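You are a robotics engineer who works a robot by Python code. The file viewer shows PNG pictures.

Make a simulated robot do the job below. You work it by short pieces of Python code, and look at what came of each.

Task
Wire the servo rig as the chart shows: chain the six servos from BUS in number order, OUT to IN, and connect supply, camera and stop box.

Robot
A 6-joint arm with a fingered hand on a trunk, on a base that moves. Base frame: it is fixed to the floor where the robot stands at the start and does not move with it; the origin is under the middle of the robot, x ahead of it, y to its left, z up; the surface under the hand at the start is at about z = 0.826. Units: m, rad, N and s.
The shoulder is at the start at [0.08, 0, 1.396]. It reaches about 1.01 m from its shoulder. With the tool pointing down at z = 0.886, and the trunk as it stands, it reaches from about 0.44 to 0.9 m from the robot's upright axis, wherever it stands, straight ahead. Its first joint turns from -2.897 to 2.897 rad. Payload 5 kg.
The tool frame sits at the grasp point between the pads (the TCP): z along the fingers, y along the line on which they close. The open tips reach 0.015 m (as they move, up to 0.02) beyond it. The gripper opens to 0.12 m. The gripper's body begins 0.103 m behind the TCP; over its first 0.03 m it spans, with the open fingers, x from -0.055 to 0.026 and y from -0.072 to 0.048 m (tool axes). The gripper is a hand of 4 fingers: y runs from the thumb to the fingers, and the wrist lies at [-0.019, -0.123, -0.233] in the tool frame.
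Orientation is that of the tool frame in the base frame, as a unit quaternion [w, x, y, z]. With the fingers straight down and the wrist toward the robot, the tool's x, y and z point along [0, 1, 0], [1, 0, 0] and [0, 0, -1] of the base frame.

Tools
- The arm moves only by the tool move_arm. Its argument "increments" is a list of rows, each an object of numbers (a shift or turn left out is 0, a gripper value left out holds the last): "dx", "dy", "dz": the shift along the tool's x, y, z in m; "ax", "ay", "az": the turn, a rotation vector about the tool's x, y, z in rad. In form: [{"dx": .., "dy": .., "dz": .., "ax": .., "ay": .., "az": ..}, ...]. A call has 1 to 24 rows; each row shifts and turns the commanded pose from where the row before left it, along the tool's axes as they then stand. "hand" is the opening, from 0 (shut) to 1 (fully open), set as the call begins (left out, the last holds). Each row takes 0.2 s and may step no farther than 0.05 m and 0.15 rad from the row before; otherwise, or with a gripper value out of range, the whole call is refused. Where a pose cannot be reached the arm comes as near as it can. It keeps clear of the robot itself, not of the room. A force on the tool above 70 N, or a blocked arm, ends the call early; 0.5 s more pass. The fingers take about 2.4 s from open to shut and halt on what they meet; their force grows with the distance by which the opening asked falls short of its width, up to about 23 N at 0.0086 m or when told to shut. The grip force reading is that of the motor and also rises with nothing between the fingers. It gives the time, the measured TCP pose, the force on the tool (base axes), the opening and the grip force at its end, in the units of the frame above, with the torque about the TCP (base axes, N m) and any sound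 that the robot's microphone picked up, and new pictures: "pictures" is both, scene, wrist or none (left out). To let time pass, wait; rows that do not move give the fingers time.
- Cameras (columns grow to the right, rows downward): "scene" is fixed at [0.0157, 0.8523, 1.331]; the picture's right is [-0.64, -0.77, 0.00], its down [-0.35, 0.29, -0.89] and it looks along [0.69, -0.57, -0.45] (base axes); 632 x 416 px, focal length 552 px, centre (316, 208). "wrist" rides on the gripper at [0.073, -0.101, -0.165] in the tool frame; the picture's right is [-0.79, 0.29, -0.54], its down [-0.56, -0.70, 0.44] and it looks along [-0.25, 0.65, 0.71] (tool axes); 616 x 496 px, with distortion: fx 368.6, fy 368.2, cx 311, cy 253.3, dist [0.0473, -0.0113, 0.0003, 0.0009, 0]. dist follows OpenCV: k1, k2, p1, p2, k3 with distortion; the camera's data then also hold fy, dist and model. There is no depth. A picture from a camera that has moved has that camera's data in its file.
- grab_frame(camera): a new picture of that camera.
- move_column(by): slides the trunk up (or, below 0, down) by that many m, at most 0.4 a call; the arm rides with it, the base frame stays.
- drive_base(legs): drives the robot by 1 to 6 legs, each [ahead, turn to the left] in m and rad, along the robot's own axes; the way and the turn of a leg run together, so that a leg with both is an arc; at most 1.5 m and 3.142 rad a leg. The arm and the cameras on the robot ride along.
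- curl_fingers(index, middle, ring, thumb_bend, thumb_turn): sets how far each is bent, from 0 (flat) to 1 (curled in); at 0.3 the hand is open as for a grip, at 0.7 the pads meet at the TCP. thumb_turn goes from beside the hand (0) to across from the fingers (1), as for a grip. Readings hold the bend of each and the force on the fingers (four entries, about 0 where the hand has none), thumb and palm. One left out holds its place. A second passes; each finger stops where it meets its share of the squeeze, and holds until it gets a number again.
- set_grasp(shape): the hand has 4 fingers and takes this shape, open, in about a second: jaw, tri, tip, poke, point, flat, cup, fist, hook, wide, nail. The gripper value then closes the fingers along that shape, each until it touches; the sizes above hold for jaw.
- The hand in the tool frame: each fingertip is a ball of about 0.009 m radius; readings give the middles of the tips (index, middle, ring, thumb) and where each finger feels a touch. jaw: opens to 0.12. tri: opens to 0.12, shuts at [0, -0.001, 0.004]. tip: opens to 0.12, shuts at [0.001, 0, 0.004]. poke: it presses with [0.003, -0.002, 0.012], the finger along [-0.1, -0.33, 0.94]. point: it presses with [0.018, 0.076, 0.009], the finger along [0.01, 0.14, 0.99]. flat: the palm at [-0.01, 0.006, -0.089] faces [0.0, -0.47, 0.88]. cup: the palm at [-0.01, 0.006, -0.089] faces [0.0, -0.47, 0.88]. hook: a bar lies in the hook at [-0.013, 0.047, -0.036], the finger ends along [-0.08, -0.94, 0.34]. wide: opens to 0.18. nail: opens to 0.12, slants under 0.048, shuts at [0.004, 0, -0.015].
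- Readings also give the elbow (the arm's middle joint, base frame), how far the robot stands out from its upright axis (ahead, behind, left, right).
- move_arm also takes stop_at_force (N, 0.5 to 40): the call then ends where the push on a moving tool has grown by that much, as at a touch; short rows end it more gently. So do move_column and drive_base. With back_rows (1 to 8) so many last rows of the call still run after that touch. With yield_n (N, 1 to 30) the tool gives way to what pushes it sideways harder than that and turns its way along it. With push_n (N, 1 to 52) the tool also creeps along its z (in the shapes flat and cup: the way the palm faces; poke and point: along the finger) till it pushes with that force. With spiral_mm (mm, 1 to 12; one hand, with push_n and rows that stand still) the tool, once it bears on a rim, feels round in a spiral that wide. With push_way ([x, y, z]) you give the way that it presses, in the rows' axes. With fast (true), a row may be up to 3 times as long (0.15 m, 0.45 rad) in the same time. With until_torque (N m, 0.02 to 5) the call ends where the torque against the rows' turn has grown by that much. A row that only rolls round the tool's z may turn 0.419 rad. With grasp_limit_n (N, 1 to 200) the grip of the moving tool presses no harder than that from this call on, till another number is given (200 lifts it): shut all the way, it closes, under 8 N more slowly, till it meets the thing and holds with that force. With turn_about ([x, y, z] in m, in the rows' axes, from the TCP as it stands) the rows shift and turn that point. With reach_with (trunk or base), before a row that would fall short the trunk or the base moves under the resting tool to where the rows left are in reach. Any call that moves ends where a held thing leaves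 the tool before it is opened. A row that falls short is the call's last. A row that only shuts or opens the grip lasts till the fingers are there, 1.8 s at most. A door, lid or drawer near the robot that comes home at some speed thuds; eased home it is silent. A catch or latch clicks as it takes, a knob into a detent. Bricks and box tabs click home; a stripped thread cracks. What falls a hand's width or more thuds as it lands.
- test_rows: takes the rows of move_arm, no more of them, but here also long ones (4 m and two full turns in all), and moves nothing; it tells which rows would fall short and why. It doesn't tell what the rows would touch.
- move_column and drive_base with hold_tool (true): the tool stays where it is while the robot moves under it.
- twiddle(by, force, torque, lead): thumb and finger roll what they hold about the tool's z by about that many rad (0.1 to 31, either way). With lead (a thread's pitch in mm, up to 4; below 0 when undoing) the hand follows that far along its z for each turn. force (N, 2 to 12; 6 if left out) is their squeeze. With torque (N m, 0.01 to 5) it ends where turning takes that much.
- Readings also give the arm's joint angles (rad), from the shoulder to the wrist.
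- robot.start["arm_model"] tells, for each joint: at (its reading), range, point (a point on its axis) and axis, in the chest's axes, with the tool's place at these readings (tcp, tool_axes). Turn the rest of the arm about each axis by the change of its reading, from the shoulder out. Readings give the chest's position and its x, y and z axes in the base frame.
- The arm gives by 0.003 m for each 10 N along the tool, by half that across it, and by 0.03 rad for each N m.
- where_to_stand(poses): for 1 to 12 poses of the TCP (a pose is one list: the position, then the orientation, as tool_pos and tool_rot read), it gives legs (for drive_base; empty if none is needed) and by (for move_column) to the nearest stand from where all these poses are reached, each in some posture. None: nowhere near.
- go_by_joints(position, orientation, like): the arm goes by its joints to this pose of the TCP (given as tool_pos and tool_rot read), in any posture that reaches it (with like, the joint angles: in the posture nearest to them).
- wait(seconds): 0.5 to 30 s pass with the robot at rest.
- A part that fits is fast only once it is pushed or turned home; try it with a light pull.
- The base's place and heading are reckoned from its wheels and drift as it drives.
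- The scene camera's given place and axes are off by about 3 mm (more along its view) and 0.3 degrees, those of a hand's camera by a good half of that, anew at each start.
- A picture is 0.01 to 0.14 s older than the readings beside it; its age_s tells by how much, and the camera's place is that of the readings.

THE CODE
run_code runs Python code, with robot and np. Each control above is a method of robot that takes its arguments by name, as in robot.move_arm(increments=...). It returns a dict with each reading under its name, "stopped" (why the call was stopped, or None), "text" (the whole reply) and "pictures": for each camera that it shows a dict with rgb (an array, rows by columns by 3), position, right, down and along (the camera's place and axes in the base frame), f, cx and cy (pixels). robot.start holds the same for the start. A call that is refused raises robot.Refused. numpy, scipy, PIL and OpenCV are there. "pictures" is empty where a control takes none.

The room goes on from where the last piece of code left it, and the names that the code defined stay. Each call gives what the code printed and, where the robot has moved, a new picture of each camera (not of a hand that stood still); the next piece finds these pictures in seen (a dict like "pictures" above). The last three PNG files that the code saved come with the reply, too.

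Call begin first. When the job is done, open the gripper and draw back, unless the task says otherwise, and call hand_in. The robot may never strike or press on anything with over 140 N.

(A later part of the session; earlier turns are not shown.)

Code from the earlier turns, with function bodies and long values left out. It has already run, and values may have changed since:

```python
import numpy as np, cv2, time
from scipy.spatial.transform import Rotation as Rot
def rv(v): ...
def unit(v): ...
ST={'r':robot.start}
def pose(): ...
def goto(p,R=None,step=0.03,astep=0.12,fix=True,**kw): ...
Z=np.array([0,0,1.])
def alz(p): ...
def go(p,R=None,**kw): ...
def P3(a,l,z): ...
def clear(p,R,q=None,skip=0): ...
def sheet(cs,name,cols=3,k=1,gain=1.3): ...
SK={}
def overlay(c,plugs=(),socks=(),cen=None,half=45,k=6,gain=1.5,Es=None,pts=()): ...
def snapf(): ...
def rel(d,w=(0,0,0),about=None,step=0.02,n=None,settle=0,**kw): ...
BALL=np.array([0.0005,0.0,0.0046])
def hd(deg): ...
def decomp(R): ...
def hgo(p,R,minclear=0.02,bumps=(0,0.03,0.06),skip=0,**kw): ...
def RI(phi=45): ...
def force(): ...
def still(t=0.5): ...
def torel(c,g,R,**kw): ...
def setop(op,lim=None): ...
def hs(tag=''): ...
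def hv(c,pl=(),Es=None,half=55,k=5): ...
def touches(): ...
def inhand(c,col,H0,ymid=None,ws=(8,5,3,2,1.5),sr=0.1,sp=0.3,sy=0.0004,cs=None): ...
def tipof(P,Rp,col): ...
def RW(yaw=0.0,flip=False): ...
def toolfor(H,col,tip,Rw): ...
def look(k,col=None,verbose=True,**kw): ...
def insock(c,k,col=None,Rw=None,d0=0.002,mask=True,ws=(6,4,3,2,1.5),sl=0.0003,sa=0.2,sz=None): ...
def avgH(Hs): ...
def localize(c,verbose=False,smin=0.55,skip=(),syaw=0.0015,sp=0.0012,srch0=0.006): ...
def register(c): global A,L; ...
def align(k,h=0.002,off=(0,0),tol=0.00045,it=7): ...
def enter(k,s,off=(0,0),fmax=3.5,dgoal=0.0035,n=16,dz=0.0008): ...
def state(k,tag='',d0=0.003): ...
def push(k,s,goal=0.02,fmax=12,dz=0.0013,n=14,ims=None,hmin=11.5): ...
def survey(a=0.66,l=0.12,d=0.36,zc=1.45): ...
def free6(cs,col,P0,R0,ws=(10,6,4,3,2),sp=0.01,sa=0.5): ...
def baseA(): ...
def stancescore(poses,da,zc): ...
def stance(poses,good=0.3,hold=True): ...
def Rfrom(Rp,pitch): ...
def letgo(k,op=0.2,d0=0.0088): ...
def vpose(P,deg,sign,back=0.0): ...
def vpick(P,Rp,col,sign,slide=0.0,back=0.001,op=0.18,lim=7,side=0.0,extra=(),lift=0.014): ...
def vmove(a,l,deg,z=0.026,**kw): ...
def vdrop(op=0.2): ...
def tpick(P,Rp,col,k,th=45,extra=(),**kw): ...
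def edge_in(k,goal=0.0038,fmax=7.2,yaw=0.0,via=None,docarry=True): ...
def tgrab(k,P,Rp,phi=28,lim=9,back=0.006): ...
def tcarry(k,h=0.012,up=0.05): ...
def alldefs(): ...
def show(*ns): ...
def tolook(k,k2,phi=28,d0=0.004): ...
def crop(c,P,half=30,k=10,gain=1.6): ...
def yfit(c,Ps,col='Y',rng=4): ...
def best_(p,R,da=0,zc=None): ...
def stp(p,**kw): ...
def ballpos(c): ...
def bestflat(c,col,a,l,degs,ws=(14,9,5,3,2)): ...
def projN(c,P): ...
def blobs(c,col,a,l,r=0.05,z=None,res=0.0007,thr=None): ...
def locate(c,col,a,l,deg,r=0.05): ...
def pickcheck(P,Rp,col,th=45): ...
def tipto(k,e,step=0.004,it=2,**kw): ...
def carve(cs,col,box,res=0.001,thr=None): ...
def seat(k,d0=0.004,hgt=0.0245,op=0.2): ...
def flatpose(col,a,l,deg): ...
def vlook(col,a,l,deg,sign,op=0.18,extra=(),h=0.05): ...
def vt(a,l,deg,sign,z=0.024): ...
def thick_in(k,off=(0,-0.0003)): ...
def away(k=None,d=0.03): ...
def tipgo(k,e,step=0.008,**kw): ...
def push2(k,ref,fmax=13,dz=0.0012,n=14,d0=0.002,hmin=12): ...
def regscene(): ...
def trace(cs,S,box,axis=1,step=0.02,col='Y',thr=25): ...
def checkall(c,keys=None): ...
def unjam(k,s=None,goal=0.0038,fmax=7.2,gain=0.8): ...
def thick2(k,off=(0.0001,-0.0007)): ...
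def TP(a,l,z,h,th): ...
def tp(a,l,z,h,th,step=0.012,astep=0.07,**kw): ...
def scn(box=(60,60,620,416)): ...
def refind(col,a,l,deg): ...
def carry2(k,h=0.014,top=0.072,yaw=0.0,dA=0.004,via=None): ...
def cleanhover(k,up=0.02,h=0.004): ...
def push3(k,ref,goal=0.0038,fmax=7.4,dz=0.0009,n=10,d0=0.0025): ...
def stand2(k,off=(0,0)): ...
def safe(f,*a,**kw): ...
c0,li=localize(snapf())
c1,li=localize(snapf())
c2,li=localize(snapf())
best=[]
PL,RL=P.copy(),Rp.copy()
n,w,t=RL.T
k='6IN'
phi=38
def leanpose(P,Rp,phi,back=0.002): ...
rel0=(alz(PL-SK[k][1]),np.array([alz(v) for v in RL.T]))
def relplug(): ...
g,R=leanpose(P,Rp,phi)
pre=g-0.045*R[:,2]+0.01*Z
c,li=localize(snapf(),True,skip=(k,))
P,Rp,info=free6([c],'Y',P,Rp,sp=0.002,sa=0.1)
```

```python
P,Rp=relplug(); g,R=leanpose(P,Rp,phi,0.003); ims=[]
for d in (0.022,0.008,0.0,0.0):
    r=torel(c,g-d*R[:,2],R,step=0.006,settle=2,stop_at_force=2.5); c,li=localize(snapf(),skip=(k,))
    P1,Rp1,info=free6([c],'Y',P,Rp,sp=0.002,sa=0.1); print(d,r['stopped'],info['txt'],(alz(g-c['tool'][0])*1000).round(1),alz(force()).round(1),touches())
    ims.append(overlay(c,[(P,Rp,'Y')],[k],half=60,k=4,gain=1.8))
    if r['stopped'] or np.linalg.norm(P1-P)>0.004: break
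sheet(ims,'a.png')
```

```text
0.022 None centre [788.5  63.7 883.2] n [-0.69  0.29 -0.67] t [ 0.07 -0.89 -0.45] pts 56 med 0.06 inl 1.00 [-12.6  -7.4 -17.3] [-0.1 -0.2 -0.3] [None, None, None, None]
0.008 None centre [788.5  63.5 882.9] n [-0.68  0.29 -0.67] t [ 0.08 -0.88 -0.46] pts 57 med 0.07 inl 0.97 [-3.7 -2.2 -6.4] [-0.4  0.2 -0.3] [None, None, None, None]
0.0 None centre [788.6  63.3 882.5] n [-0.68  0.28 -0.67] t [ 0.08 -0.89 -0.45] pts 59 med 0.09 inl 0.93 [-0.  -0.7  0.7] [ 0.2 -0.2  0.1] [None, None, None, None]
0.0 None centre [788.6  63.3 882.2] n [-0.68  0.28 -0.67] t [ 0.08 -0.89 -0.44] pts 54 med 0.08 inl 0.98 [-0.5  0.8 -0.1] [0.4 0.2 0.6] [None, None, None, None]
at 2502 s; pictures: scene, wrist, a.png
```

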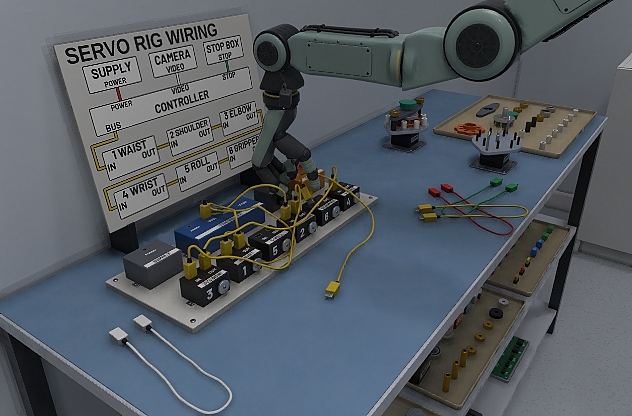

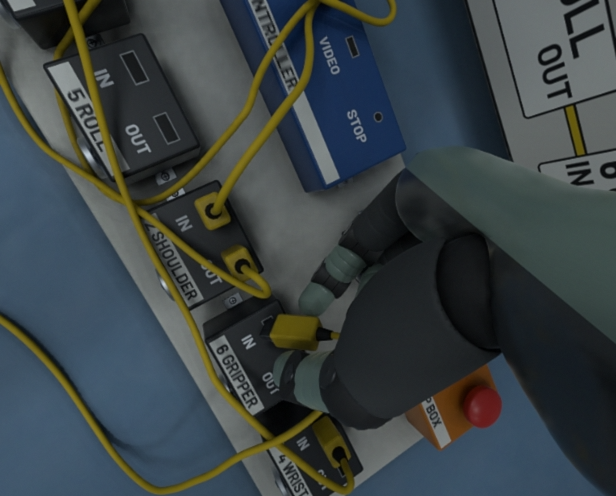

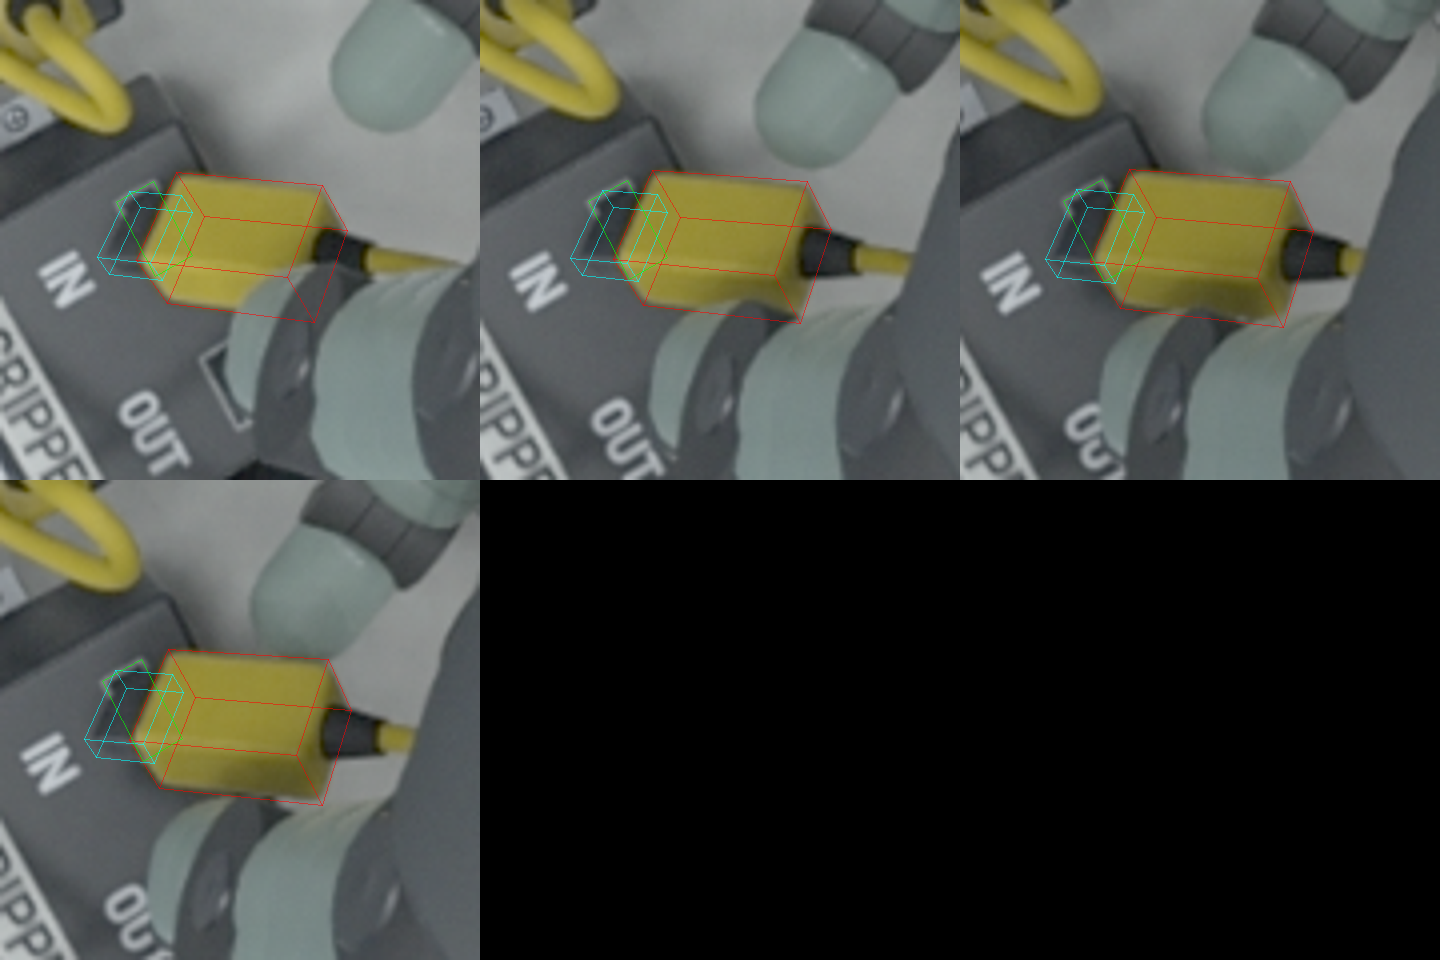

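```python
p,Rt=c['tool']; H0=(Rt.T@(P-p),Rt.T@Rp)
setop(0,8); still(1.5); ST['heard']=[]; hs('shut')
rel(0.010*Z-0.004*Rp[:,0],step=0.002); hs('out'); ym=pinch(6,True); c=snapf()
H,info=inhand(c,'Y',H0,ymid=ym,sy=0.00015,sp=0.05); print(info['txt']); ST['H']=H; ST['col']='Y'
print('pinch on plug',(H[1].T@(ym-H[0])*1000).round(1))
sheet([hv(c,[(*info['world'],'Y')],info['Es'][0],k=4)],'a.png')
```

```text
shut z 0.8894 F [ 0.1  0.1 -0.1] ff [6.6, 0.0, 0.0, 6.6] w 0.0157 tips [0.0017, 0.0143, 0.0036] [-0.0006, -0.0153, 0.0034] ['touch: [[0.0024, 0.0088, 0.0036], -, -, [0.0, -0.0072, 0.0033]]']
out z 0.9014 F [ 0.  -0.5 -0.3] ff [6.7, 0.1, 0.0, 6.8] w 0.0157 tips [0.0017, 0.0143, 0.0036] [-0.0006, -0.0153, 0.0034] ['touch: [[0.0018, 0.0085, 0.0043], -, -, [-0.0001, -0.0074, 0.0032]]']
in hand: centre [3.2 0.8 7.1] pitch 51.7 w [0.038 0.999 0.01 ] pinch at(n,w,t) [-4.2 -0.  -0.4] n=33 med 0.11 inl 1.00
pinch on plug [-4.2 -0.  -0.4]
at 2509 s; pictures: scene, wrist, a.png
```

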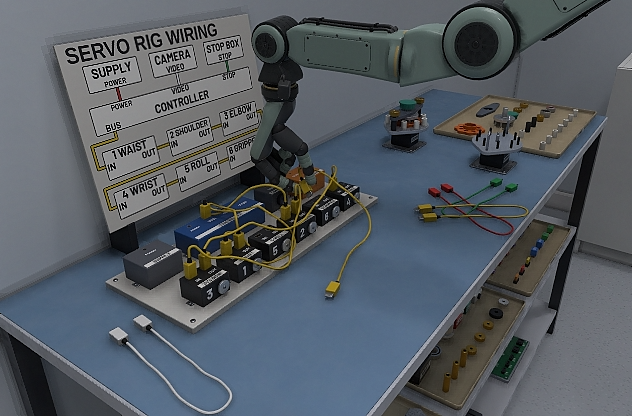

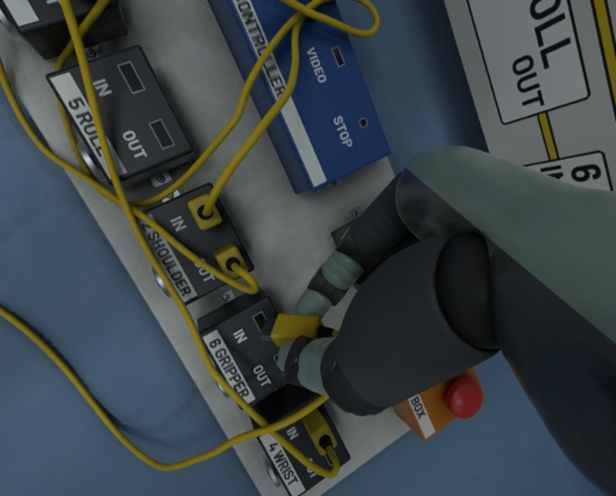

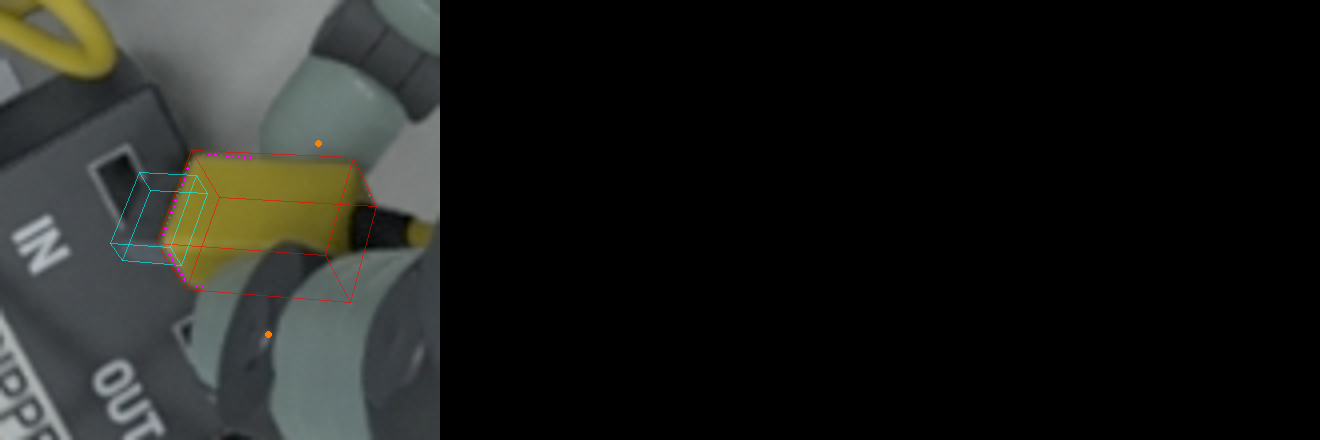

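```python
k='6IN'; ST['centred']=True; ST['tether']=True
for fl in (False,True):
    p,R=toolfor(H,'Y',SK[k][1]+0.012*Z,RW(0,fl)); print(fl,alz(p).round(3),decomp(R))
fl=min((False,True),key=lambda f:np.linalg.norm(Rot.from_matrix(toolfor(H,'Y',SK[k][1],RW(0,f))[1]@RI(38).T).as_rotvec()))
ST['Rw']=RW(0,fl); p,R=toolfor(H,'Y',SK[k][1]+0.012*Z,ST['Rw'])
rel(0.035*Z,step=0.008)
hgo(p+0.03*Z,R,step=0.01,astep=0.07,minclear=0.004,bumps=(0,)); still(); hs('turned'); register(snapf())
o=look(k,sp=0.1); ST['H']=o['H']; sheet([o['im']],'a.png')
```

```text
False [0.78  0.067 0.908] (np.float64(-1.3887004510370389), np.float64(-0.6684733539075928), array([-0.0246,  0.0002,  0.0194]))
True [0.776 0.065 0.908] (np.float64(178.61129954896296), np.float64(-0.6684733539075928), array([-0.0246,  0.0002,  0.0194]))
turned z 0.9361 F [-0.4 -0.2  0. ] ff [6.4, 0.0, 0.0, 6.4] w 0.0125 tips [0.0018, 0.0153, 0.0048] [-0.0006, -0.0153, 0.0034] ['touch: [[0.0019, 0.009, 0.0055], -, -, [-0.0002, -0.0073, 0.0036]]']
loc [ 0.3 -1.4 -0.1] rot [ 0.4  0.2 -3. ] sd [0.13 0.07 0.13] n 25 med err 0.11 max 0.44
6IN tip-socket (A,L,Z) [ 2.22 -1.79 40.25] tilt [0.1 1.2 1.3] | socks 25 sd [0.12 0.07 0.13] | in hand: centre [3.  0.9 7.7] pitch 51.1 w [ 0.055  0.998 -0.003] pinch at(n,w,t) [-4.2  0.  -0.9] n=51 med 0.05 inl 0.98
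at 2518 s; pictures: scene, wrist, a.png
```

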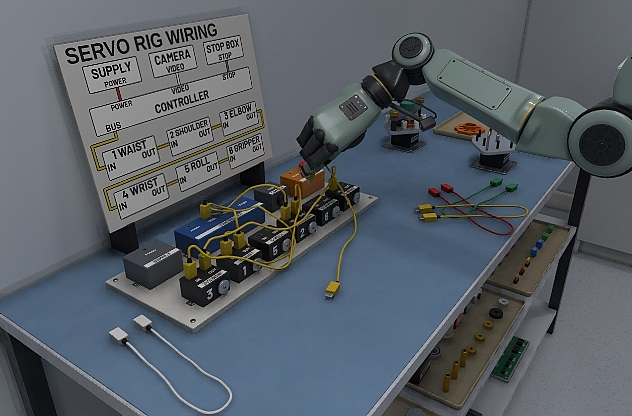

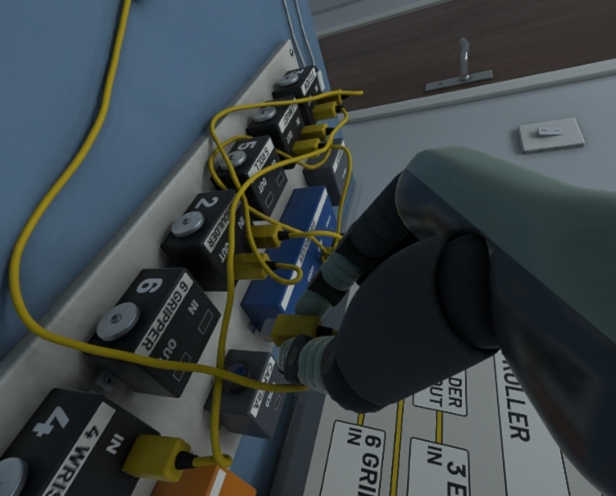

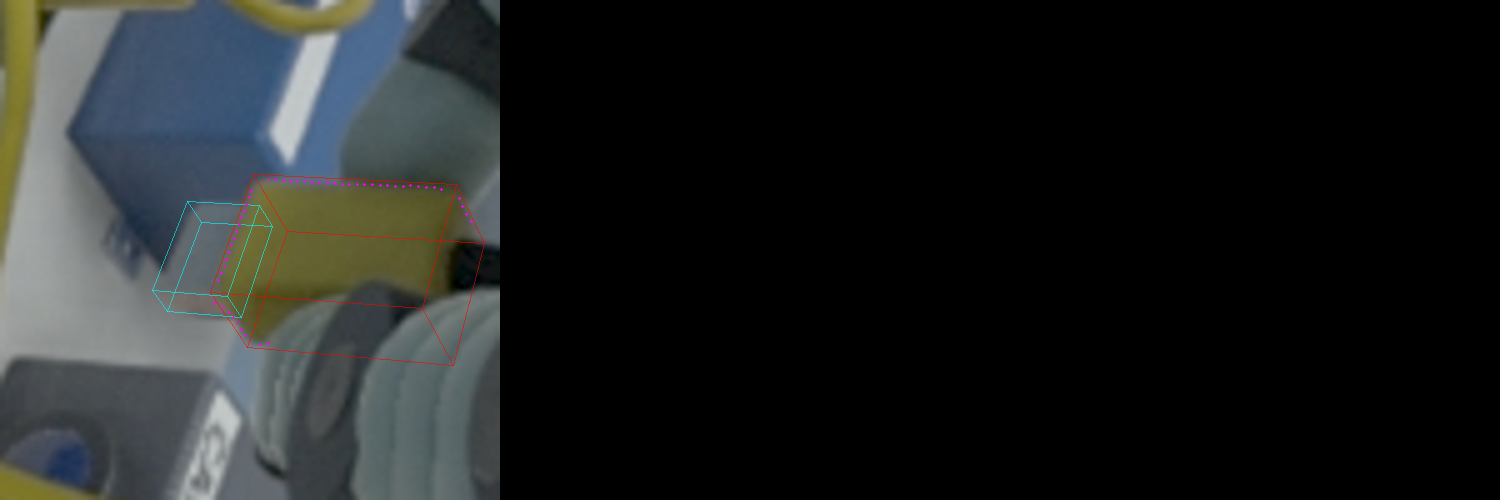

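```python
tip=tipof(o['P'],o['Rp'],'Y'); rel(SK[k][1]+0.022*Z-tip,-o['w'],about=pose()[0]+(tip-o['c']['tool'][0]),step=0.006,settle=2)
o=look(k,sp=0.06); ims=[o['im']]; Hgood=avgH([ST['H'],o['H']]); ST['H']=Hgood
tip=tipof(o['P'],o['Rp'],'Y'); rel(SK[k][1]+0.004*Z-tip,step=0.005,settle=2)
o=look(k,sp=0.03); ims.append(o['im']); s=align(k,off=(0,-0.0002)); ims.append(s['im']); print((s['e']*1000).round(1),alz(s['F']).round(1))
sheet(ims,'a.png')
```

```text
6IN tip-socket (A,L,Z) [ 1.1  -1.72 21.79] tilt [ 0.1 -0.7 -0.6] | socks 22 sd [0.11 0.08 0.11] | in hand: centre [3.  0.9 7.7] pitch 51.5 w [0.045 0.999 0.005] pinch at(n,w,t) [-4.2  0.  -0.8] n=51 med 0.07 inl 1.00
6IN tip-socket (A,L,Z) [0.13 0.93 4.64] tilt [ 0.2 -1.1 -1.4] | socks 20 sd [0.11 0.08 0.1 ] | in hand: centre [2.9 0.9 7.6] pitch 51.9 w [0.034 0.999 0.011] pinch at(n,w,t) [-4.   0.  -0.6] n=43 med 0.08 inl 1.00
[-0.1 -0.5  2.6] [ 0.1  0.1 -0. ]
at 2523 s; pictures: scene, wrist, a.png
```

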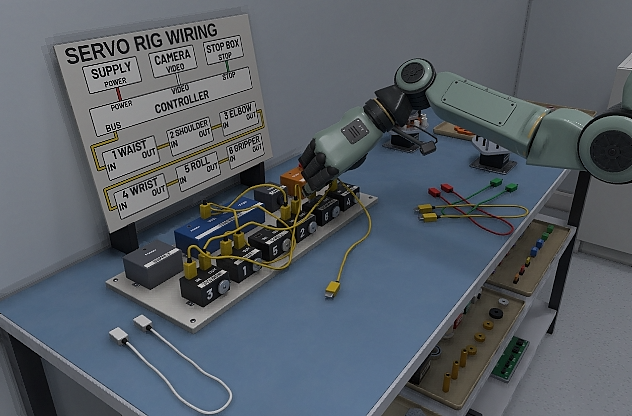

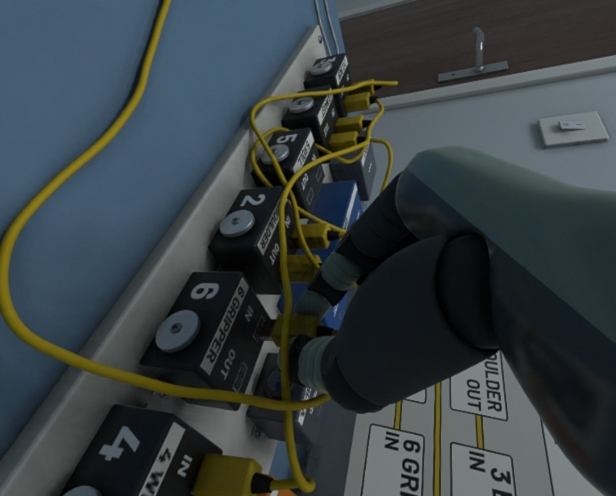

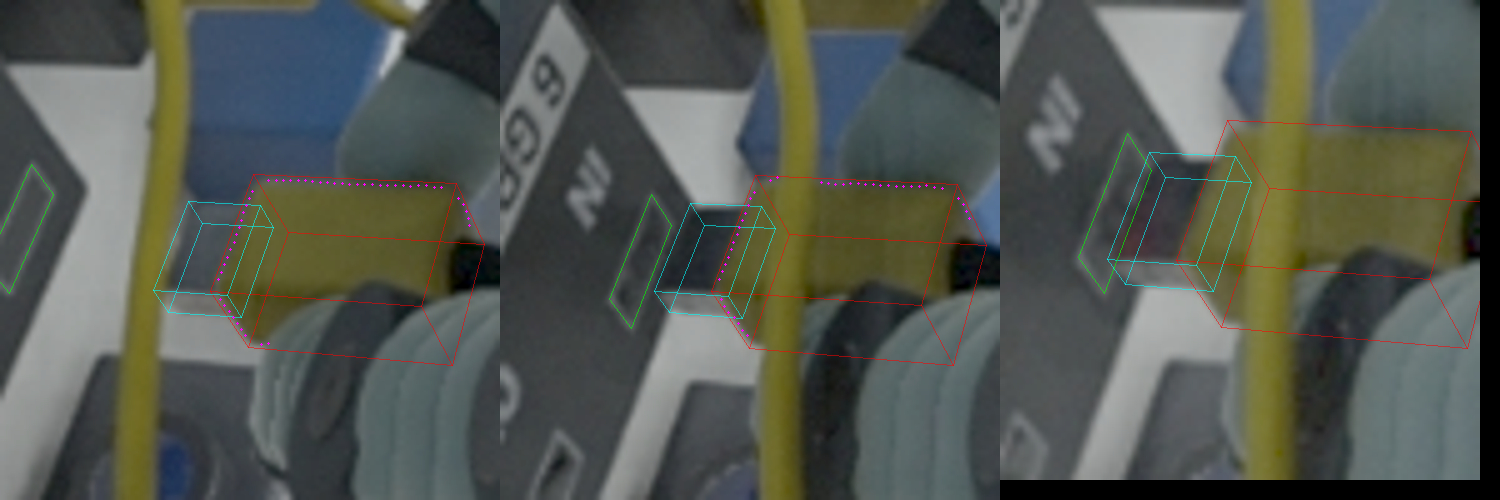

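```python
s=enter(k,s,off=(0,-0.0002),dgoal=0.004); ims=s['ims'][-3:]
s2=state(k,d0=-s['e'][2]); print(*ST['log']); ims.append(s2['im']); sheet(ims,'a.png')
```

```text
enter: in steps 8 tip [ 0.3  0.6 -1.4] F [-0.4  1.4  4.7]
  pinch [-0.9 -0.1 23.5] on plug [-2.5 -0.1  0.2] F [-0.2  1.5  4.3] ff 8.5 depth 1.0 lean -2 1 yaw 1 n=44
at 2534 s; pictures: scene, wrist, a.png
```

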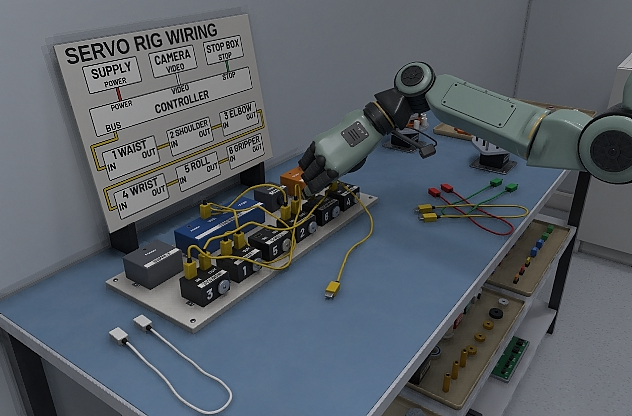

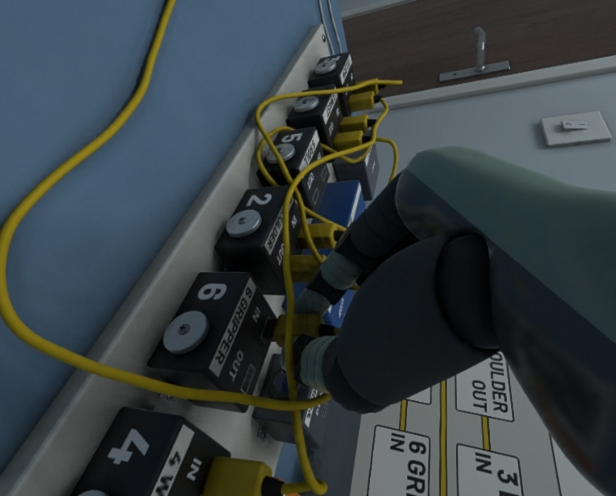

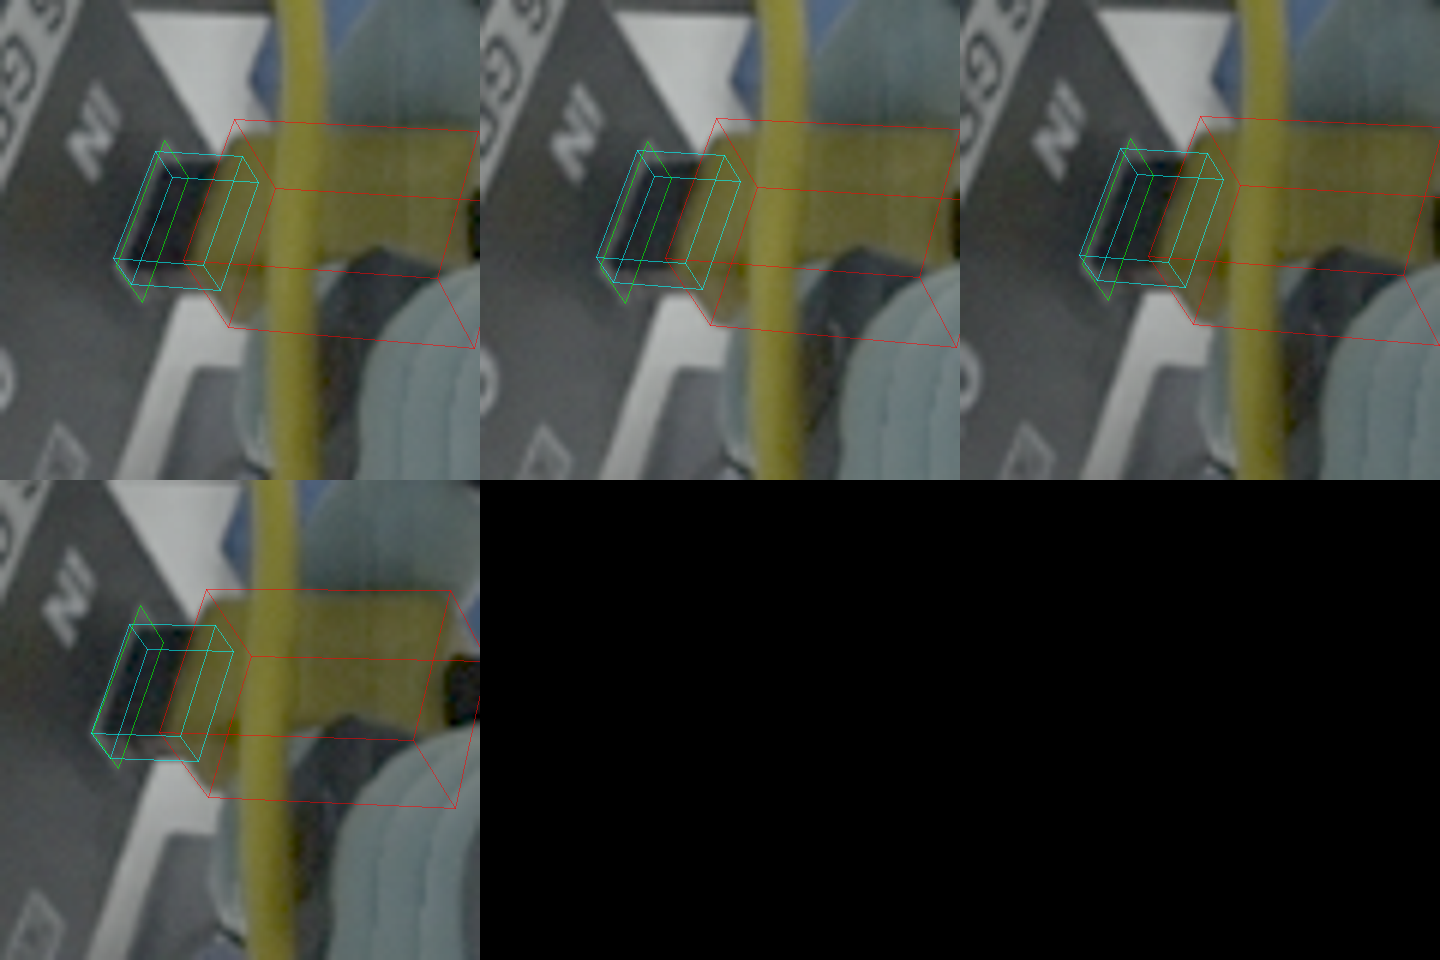

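```python
im0=crop(s2['c'],SK[k][1]+0.005*Z,22,12,3.0)
rel(0.005*Z,step=0.002,settle=2); still()
im1=crop(localize(snapf(),skip=(k,))[0],SK[k][1]+0.005*Z,22,12,3.0)
rel(0.016*Z,step=0.004,settle=2); o=look(k,sp=0.1,np_=4); ST['H']=o['H']
sheet([im0,im1,crop(o['c'],tipof(o['P'],o['Rp'],'Y')+0.005*Z,22,12,3.0),o['im']],'a.png')
```

```text
6IN tip-socket (A,L,Z) [-3.17 -3.42 16.42] tilt [-6.   5.5 11. ] | socks 19 sd [0.11 0.08 0.11] | in hand: centre [4.  0.4 6.6] pitch 46.2 w [ 0.265  0.963 -0.05 ] pinch at(n,w,t) [-4.   0.   0.6] n=43 med 0.05 inl 0.91
at 2538 s; pictures: scene, wrist, a.png
```

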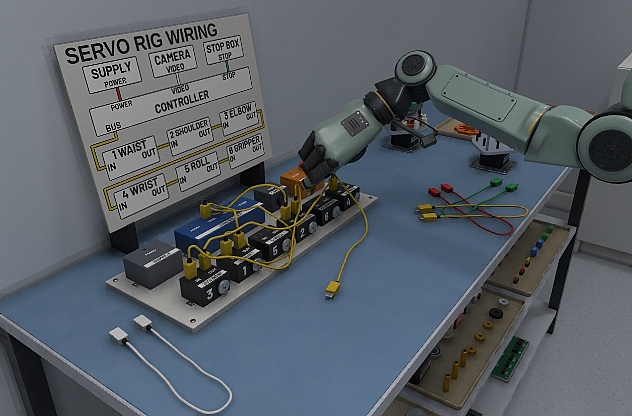

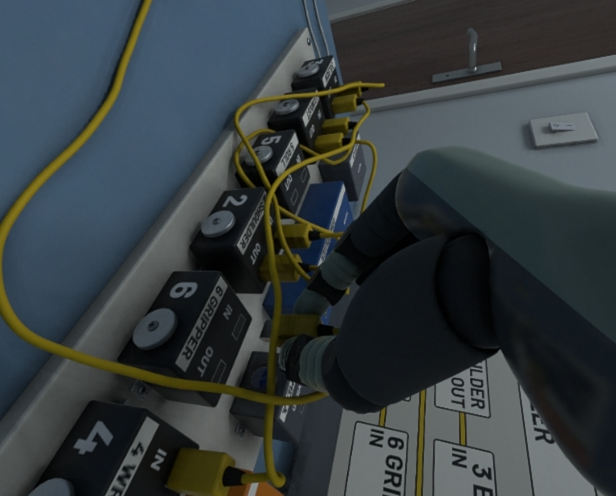

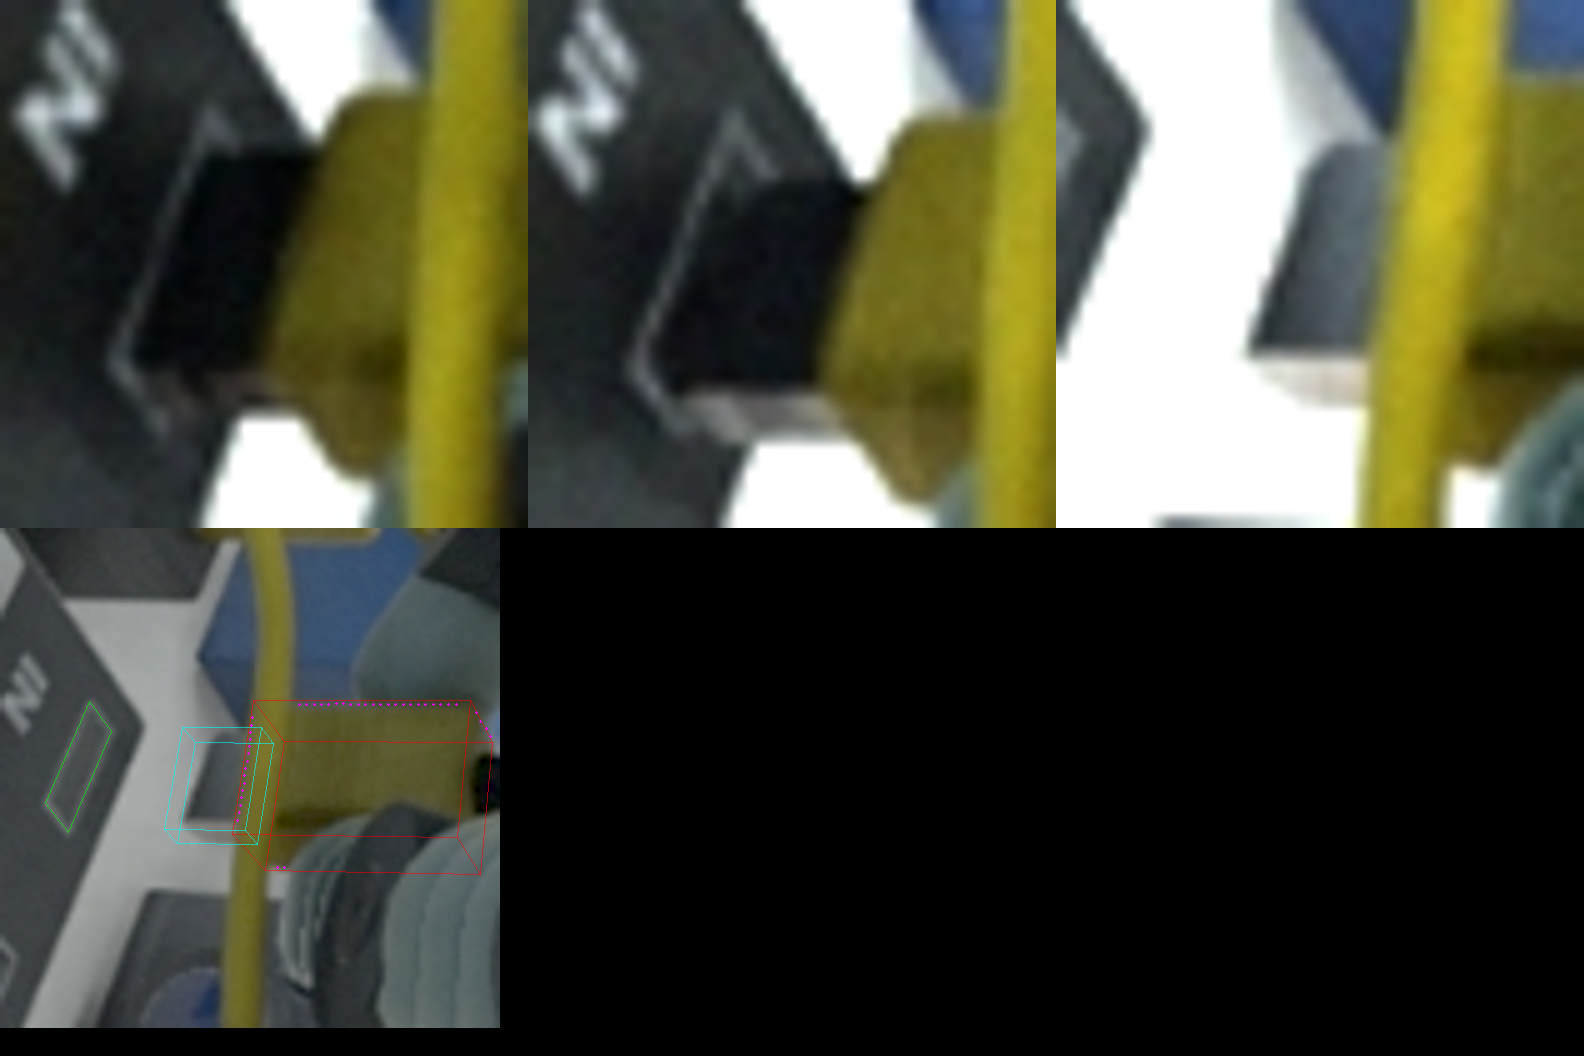

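```python
show('push'); ST['H']=Hgood
rel(0.008*Z,step=0.004,settle=2); o=look(k,sp=0.08,np_=4); o2=look(k,sp=0.08,np_=4); ST['H']=avgH([o['H'],o2['H']]); Hgood=ST['H']
tip=tipof(o2['P'],o2['Rp'],'Y'); rel(SK[k][1]+0.004*Z-tip,-(o['w']+o2['w'])/2,about=pose()[0]+(tip-o2['c']['tool'][0]),step=0.005,settle=2)
s=align(k,off=(-0.0002,0.0002),h=0.0015); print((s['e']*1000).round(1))
sheet([o2['im'],s['im'],crop(s['c'],SK[k][1]+0.005*Z,22,12,3.0)],'a.png')
```

```text
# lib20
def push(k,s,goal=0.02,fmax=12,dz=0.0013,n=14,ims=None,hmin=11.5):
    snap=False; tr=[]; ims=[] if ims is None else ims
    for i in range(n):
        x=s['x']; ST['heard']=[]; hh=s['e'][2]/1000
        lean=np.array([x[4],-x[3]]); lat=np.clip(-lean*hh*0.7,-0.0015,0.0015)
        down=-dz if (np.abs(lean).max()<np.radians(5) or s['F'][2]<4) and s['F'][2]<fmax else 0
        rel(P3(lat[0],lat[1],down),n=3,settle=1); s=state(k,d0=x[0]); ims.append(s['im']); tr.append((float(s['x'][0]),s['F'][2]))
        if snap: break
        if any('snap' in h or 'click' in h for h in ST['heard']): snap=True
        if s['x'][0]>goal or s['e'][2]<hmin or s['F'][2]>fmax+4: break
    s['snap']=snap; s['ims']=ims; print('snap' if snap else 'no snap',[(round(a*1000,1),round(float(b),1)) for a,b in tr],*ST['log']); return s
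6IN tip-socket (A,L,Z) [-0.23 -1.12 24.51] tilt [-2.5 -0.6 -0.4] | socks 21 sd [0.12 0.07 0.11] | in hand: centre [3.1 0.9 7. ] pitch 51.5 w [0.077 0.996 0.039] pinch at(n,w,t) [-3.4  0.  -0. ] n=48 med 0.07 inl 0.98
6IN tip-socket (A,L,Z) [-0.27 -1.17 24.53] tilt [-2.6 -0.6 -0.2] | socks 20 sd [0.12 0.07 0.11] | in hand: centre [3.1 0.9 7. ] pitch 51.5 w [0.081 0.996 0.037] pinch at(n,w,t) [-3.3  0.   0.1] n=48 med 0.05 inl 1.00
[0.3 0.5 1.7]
at 2551 s; pictures: scene, wrist, a.png
```

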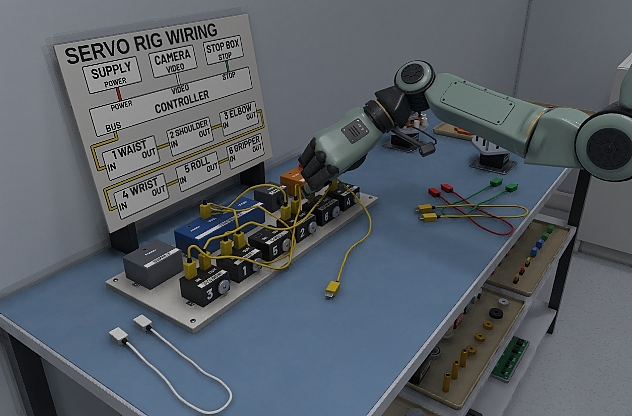

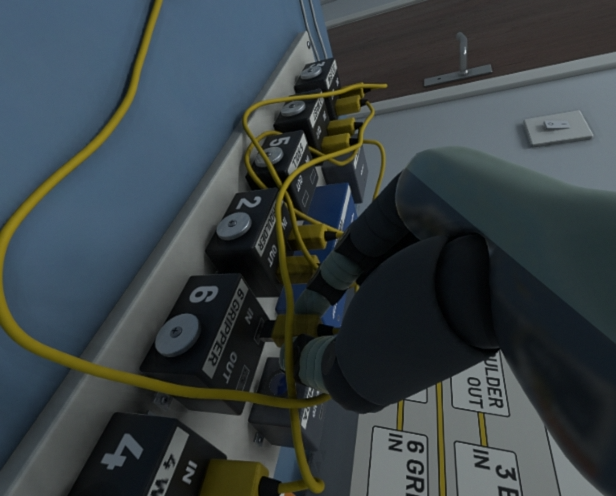

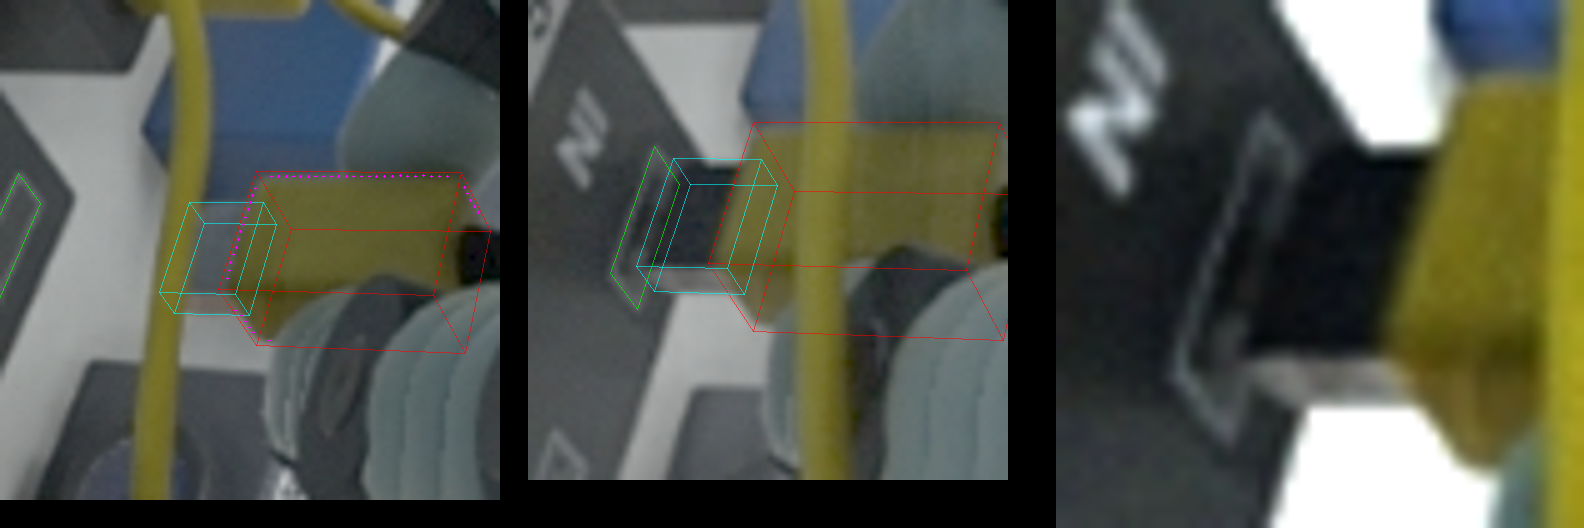

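```python
s=enter(k,s,off=(-0.0002,0.0003),dgoal=0.004); ims=s['ims'][-1:]
s2=state(k,d0=-s['e'][2]); print(*ST['log']); ims.append(crop(s2['c'],SK[k][1]+0.005*Z,20,12,3.0))
if s['st']=='in':
    s2=push(k,s2,goal=0.0038,fmax=7.5,dz=0.0009,n=4); ims+=s2['ims'][-1:]; ims.append(crop(s2['c'],SK[k][1]+0.005*Z,20,12,3.0))
sheet(ims,'a.png')
```

```text
enter: in steps 10 tip [-0.3  0.7 -2.6] F [-0.4 -0.1  4.1]
  pinch [-0.9  0.9 21.7] on plug [-2.   0.1 -0.1] F [-0.4 -0.   4.4] ff 7.8 depth 2.4 lean -2 2 yaw 1 n=43
no snap [(3.5, 5.6), (3.5, 5.3), (3.8, 6.6)]   pinch [ 0.1  0.4 19.8] on plug [-2.3  0.5 -0.3] F [-0.9  1.3  6.6] ff 8.4 depth 3.8 lean 1 1 yaw 4 n=44
at 2569 s; pictures: scene, wrist, a.png
```

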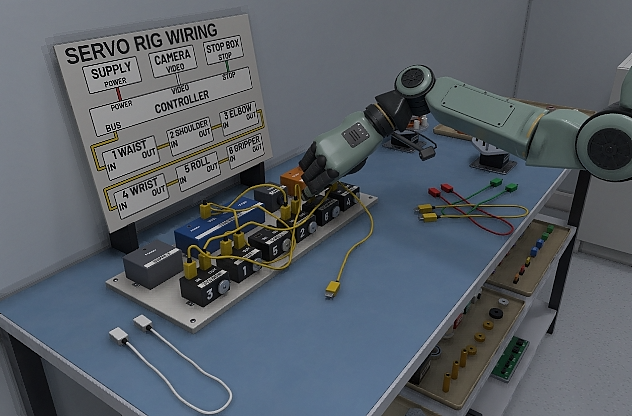

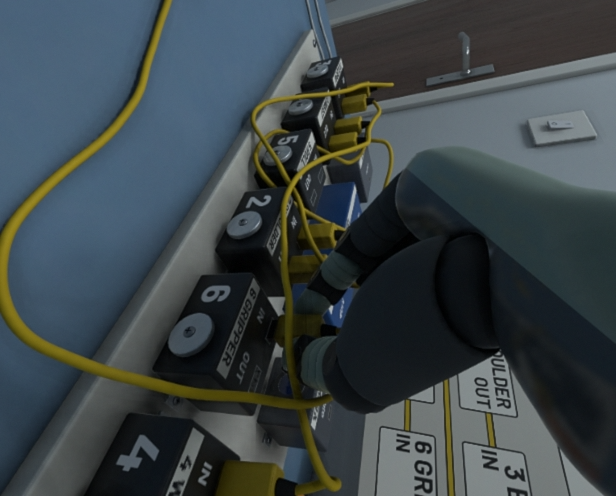

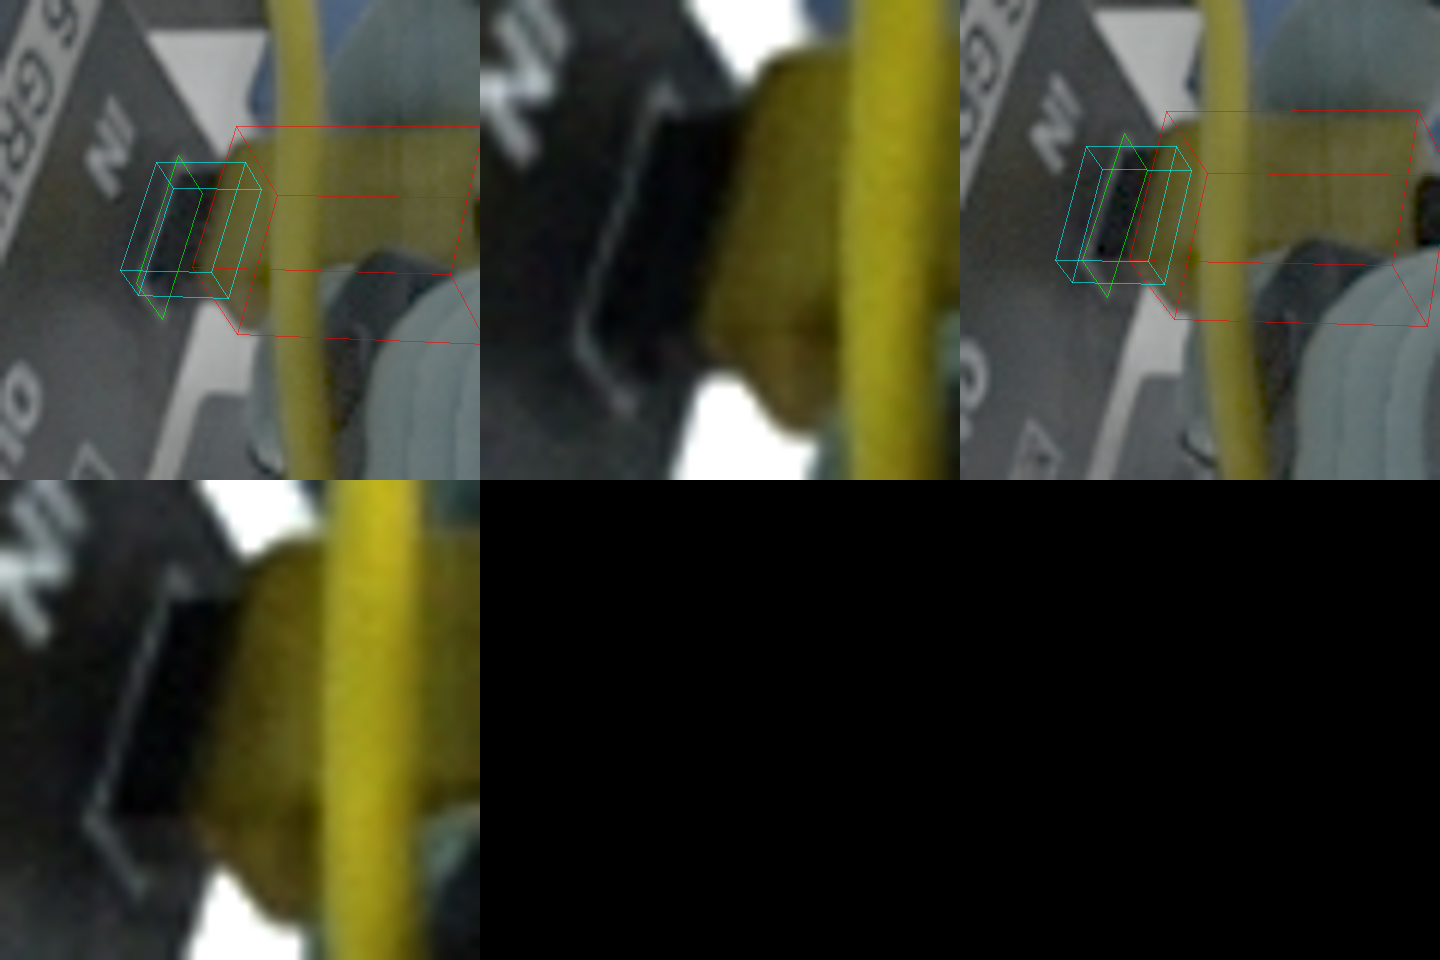

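```python
s2=push(k,s2,goal=0.0044,fmax=8,dz=0.0009,n=2)
im,info=letgo(k,op=0.19,d0=s2['x'][0]); ST['x']=info['x']
sheet([s2['im'],im],'a.png')
```

```text
no snap [(4.3, 7.6), (4.4, 7.8)]   pinch [-0.1 -0.2 18.9] on plug [-1.9  0.3 -0. ] F [-0.6  1.8  7.8] ff 9.0 depth 4.4 lean 0 1 yaw 4 n=42
released: depth 5.5 off [ 0.  -0.2] top leans (A,L) 4.8 0.4 yaw 9.8 sd [1.3 2.2 2.5] n=46 med 0.22 F [ 0.5  0.3 -0.5]
at 2578 s; pictures: scene, wrist, a.png
```

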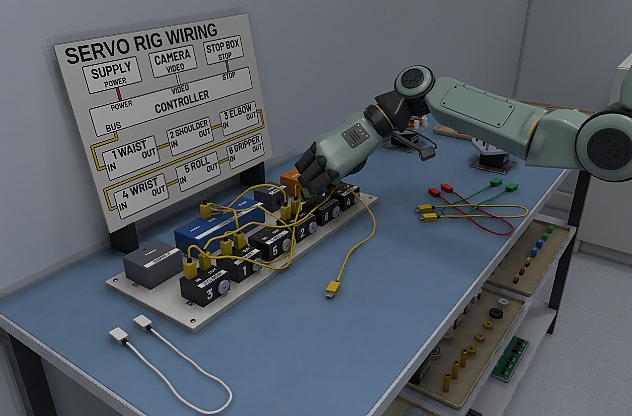

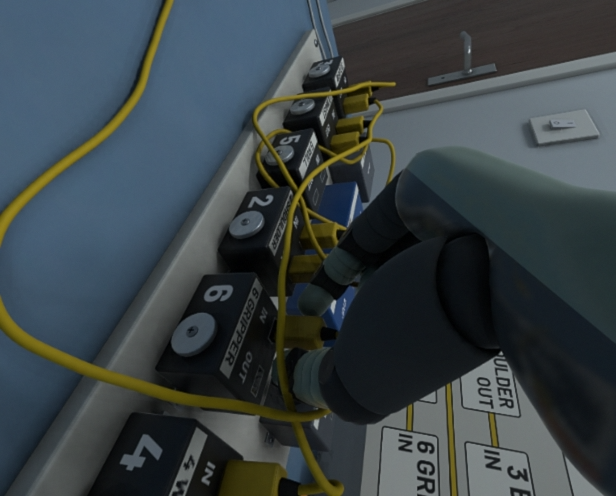

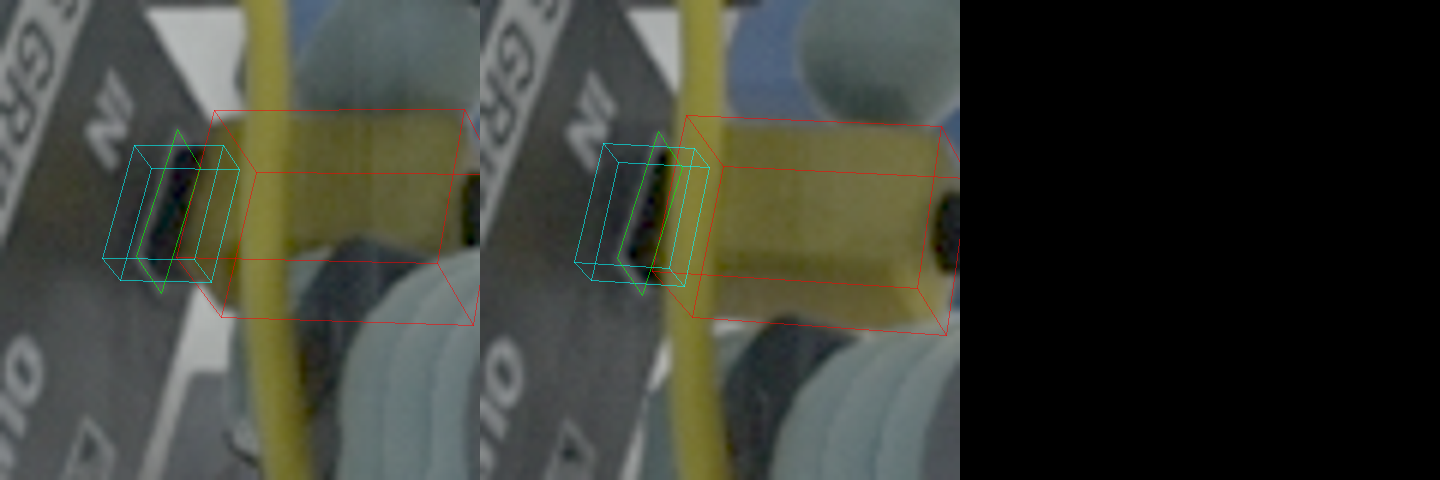

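```python
away(); still(); c,li=localize(snapf(),skip=(k,)); P,Rp,info=insock(c,k,d0=0.005,sa=0.1); print(info['txt']); ims=[overlay(c,[(P,Rp,'Y')],[k],half=90,k=3,gain=2)]
ST['tether']=False; cs=[c]
p0,R0=pose(); go(np.r_[p0[:2],0.98],step=0.015); still(); cs.append(localize(snapf(),skip=(k,))[0])
tp(0.76,0.02,0.975,135,-15); still(); cs.append(localize(snapf(),skip=(k,))[0])
tp(0.775,0.02,0.975,90,-15); still(); register(snapf()); cs.append(localize(snapf(),skip=(k,))[0])
sheet([crop(c,SK['4IN'][1]+P3(0,0.015,0.025),110,3,1.6) for c in cs],'a.png')
```

```text
depth 4.6 off [ 0.1 -0.3] top leans (A,L) -0.8 -0.6 yaw 0.2 sd [1.  2.  1.8] n=51 med 0.13
loc [ 0.4 -0.6  0.5] rot [-0.6  0.3  1.2] sd [0.12 0.12 0.14] n 22 med err 0.10 max 0.26
at 2593 s; pictures: scene, wrist, a.png
```

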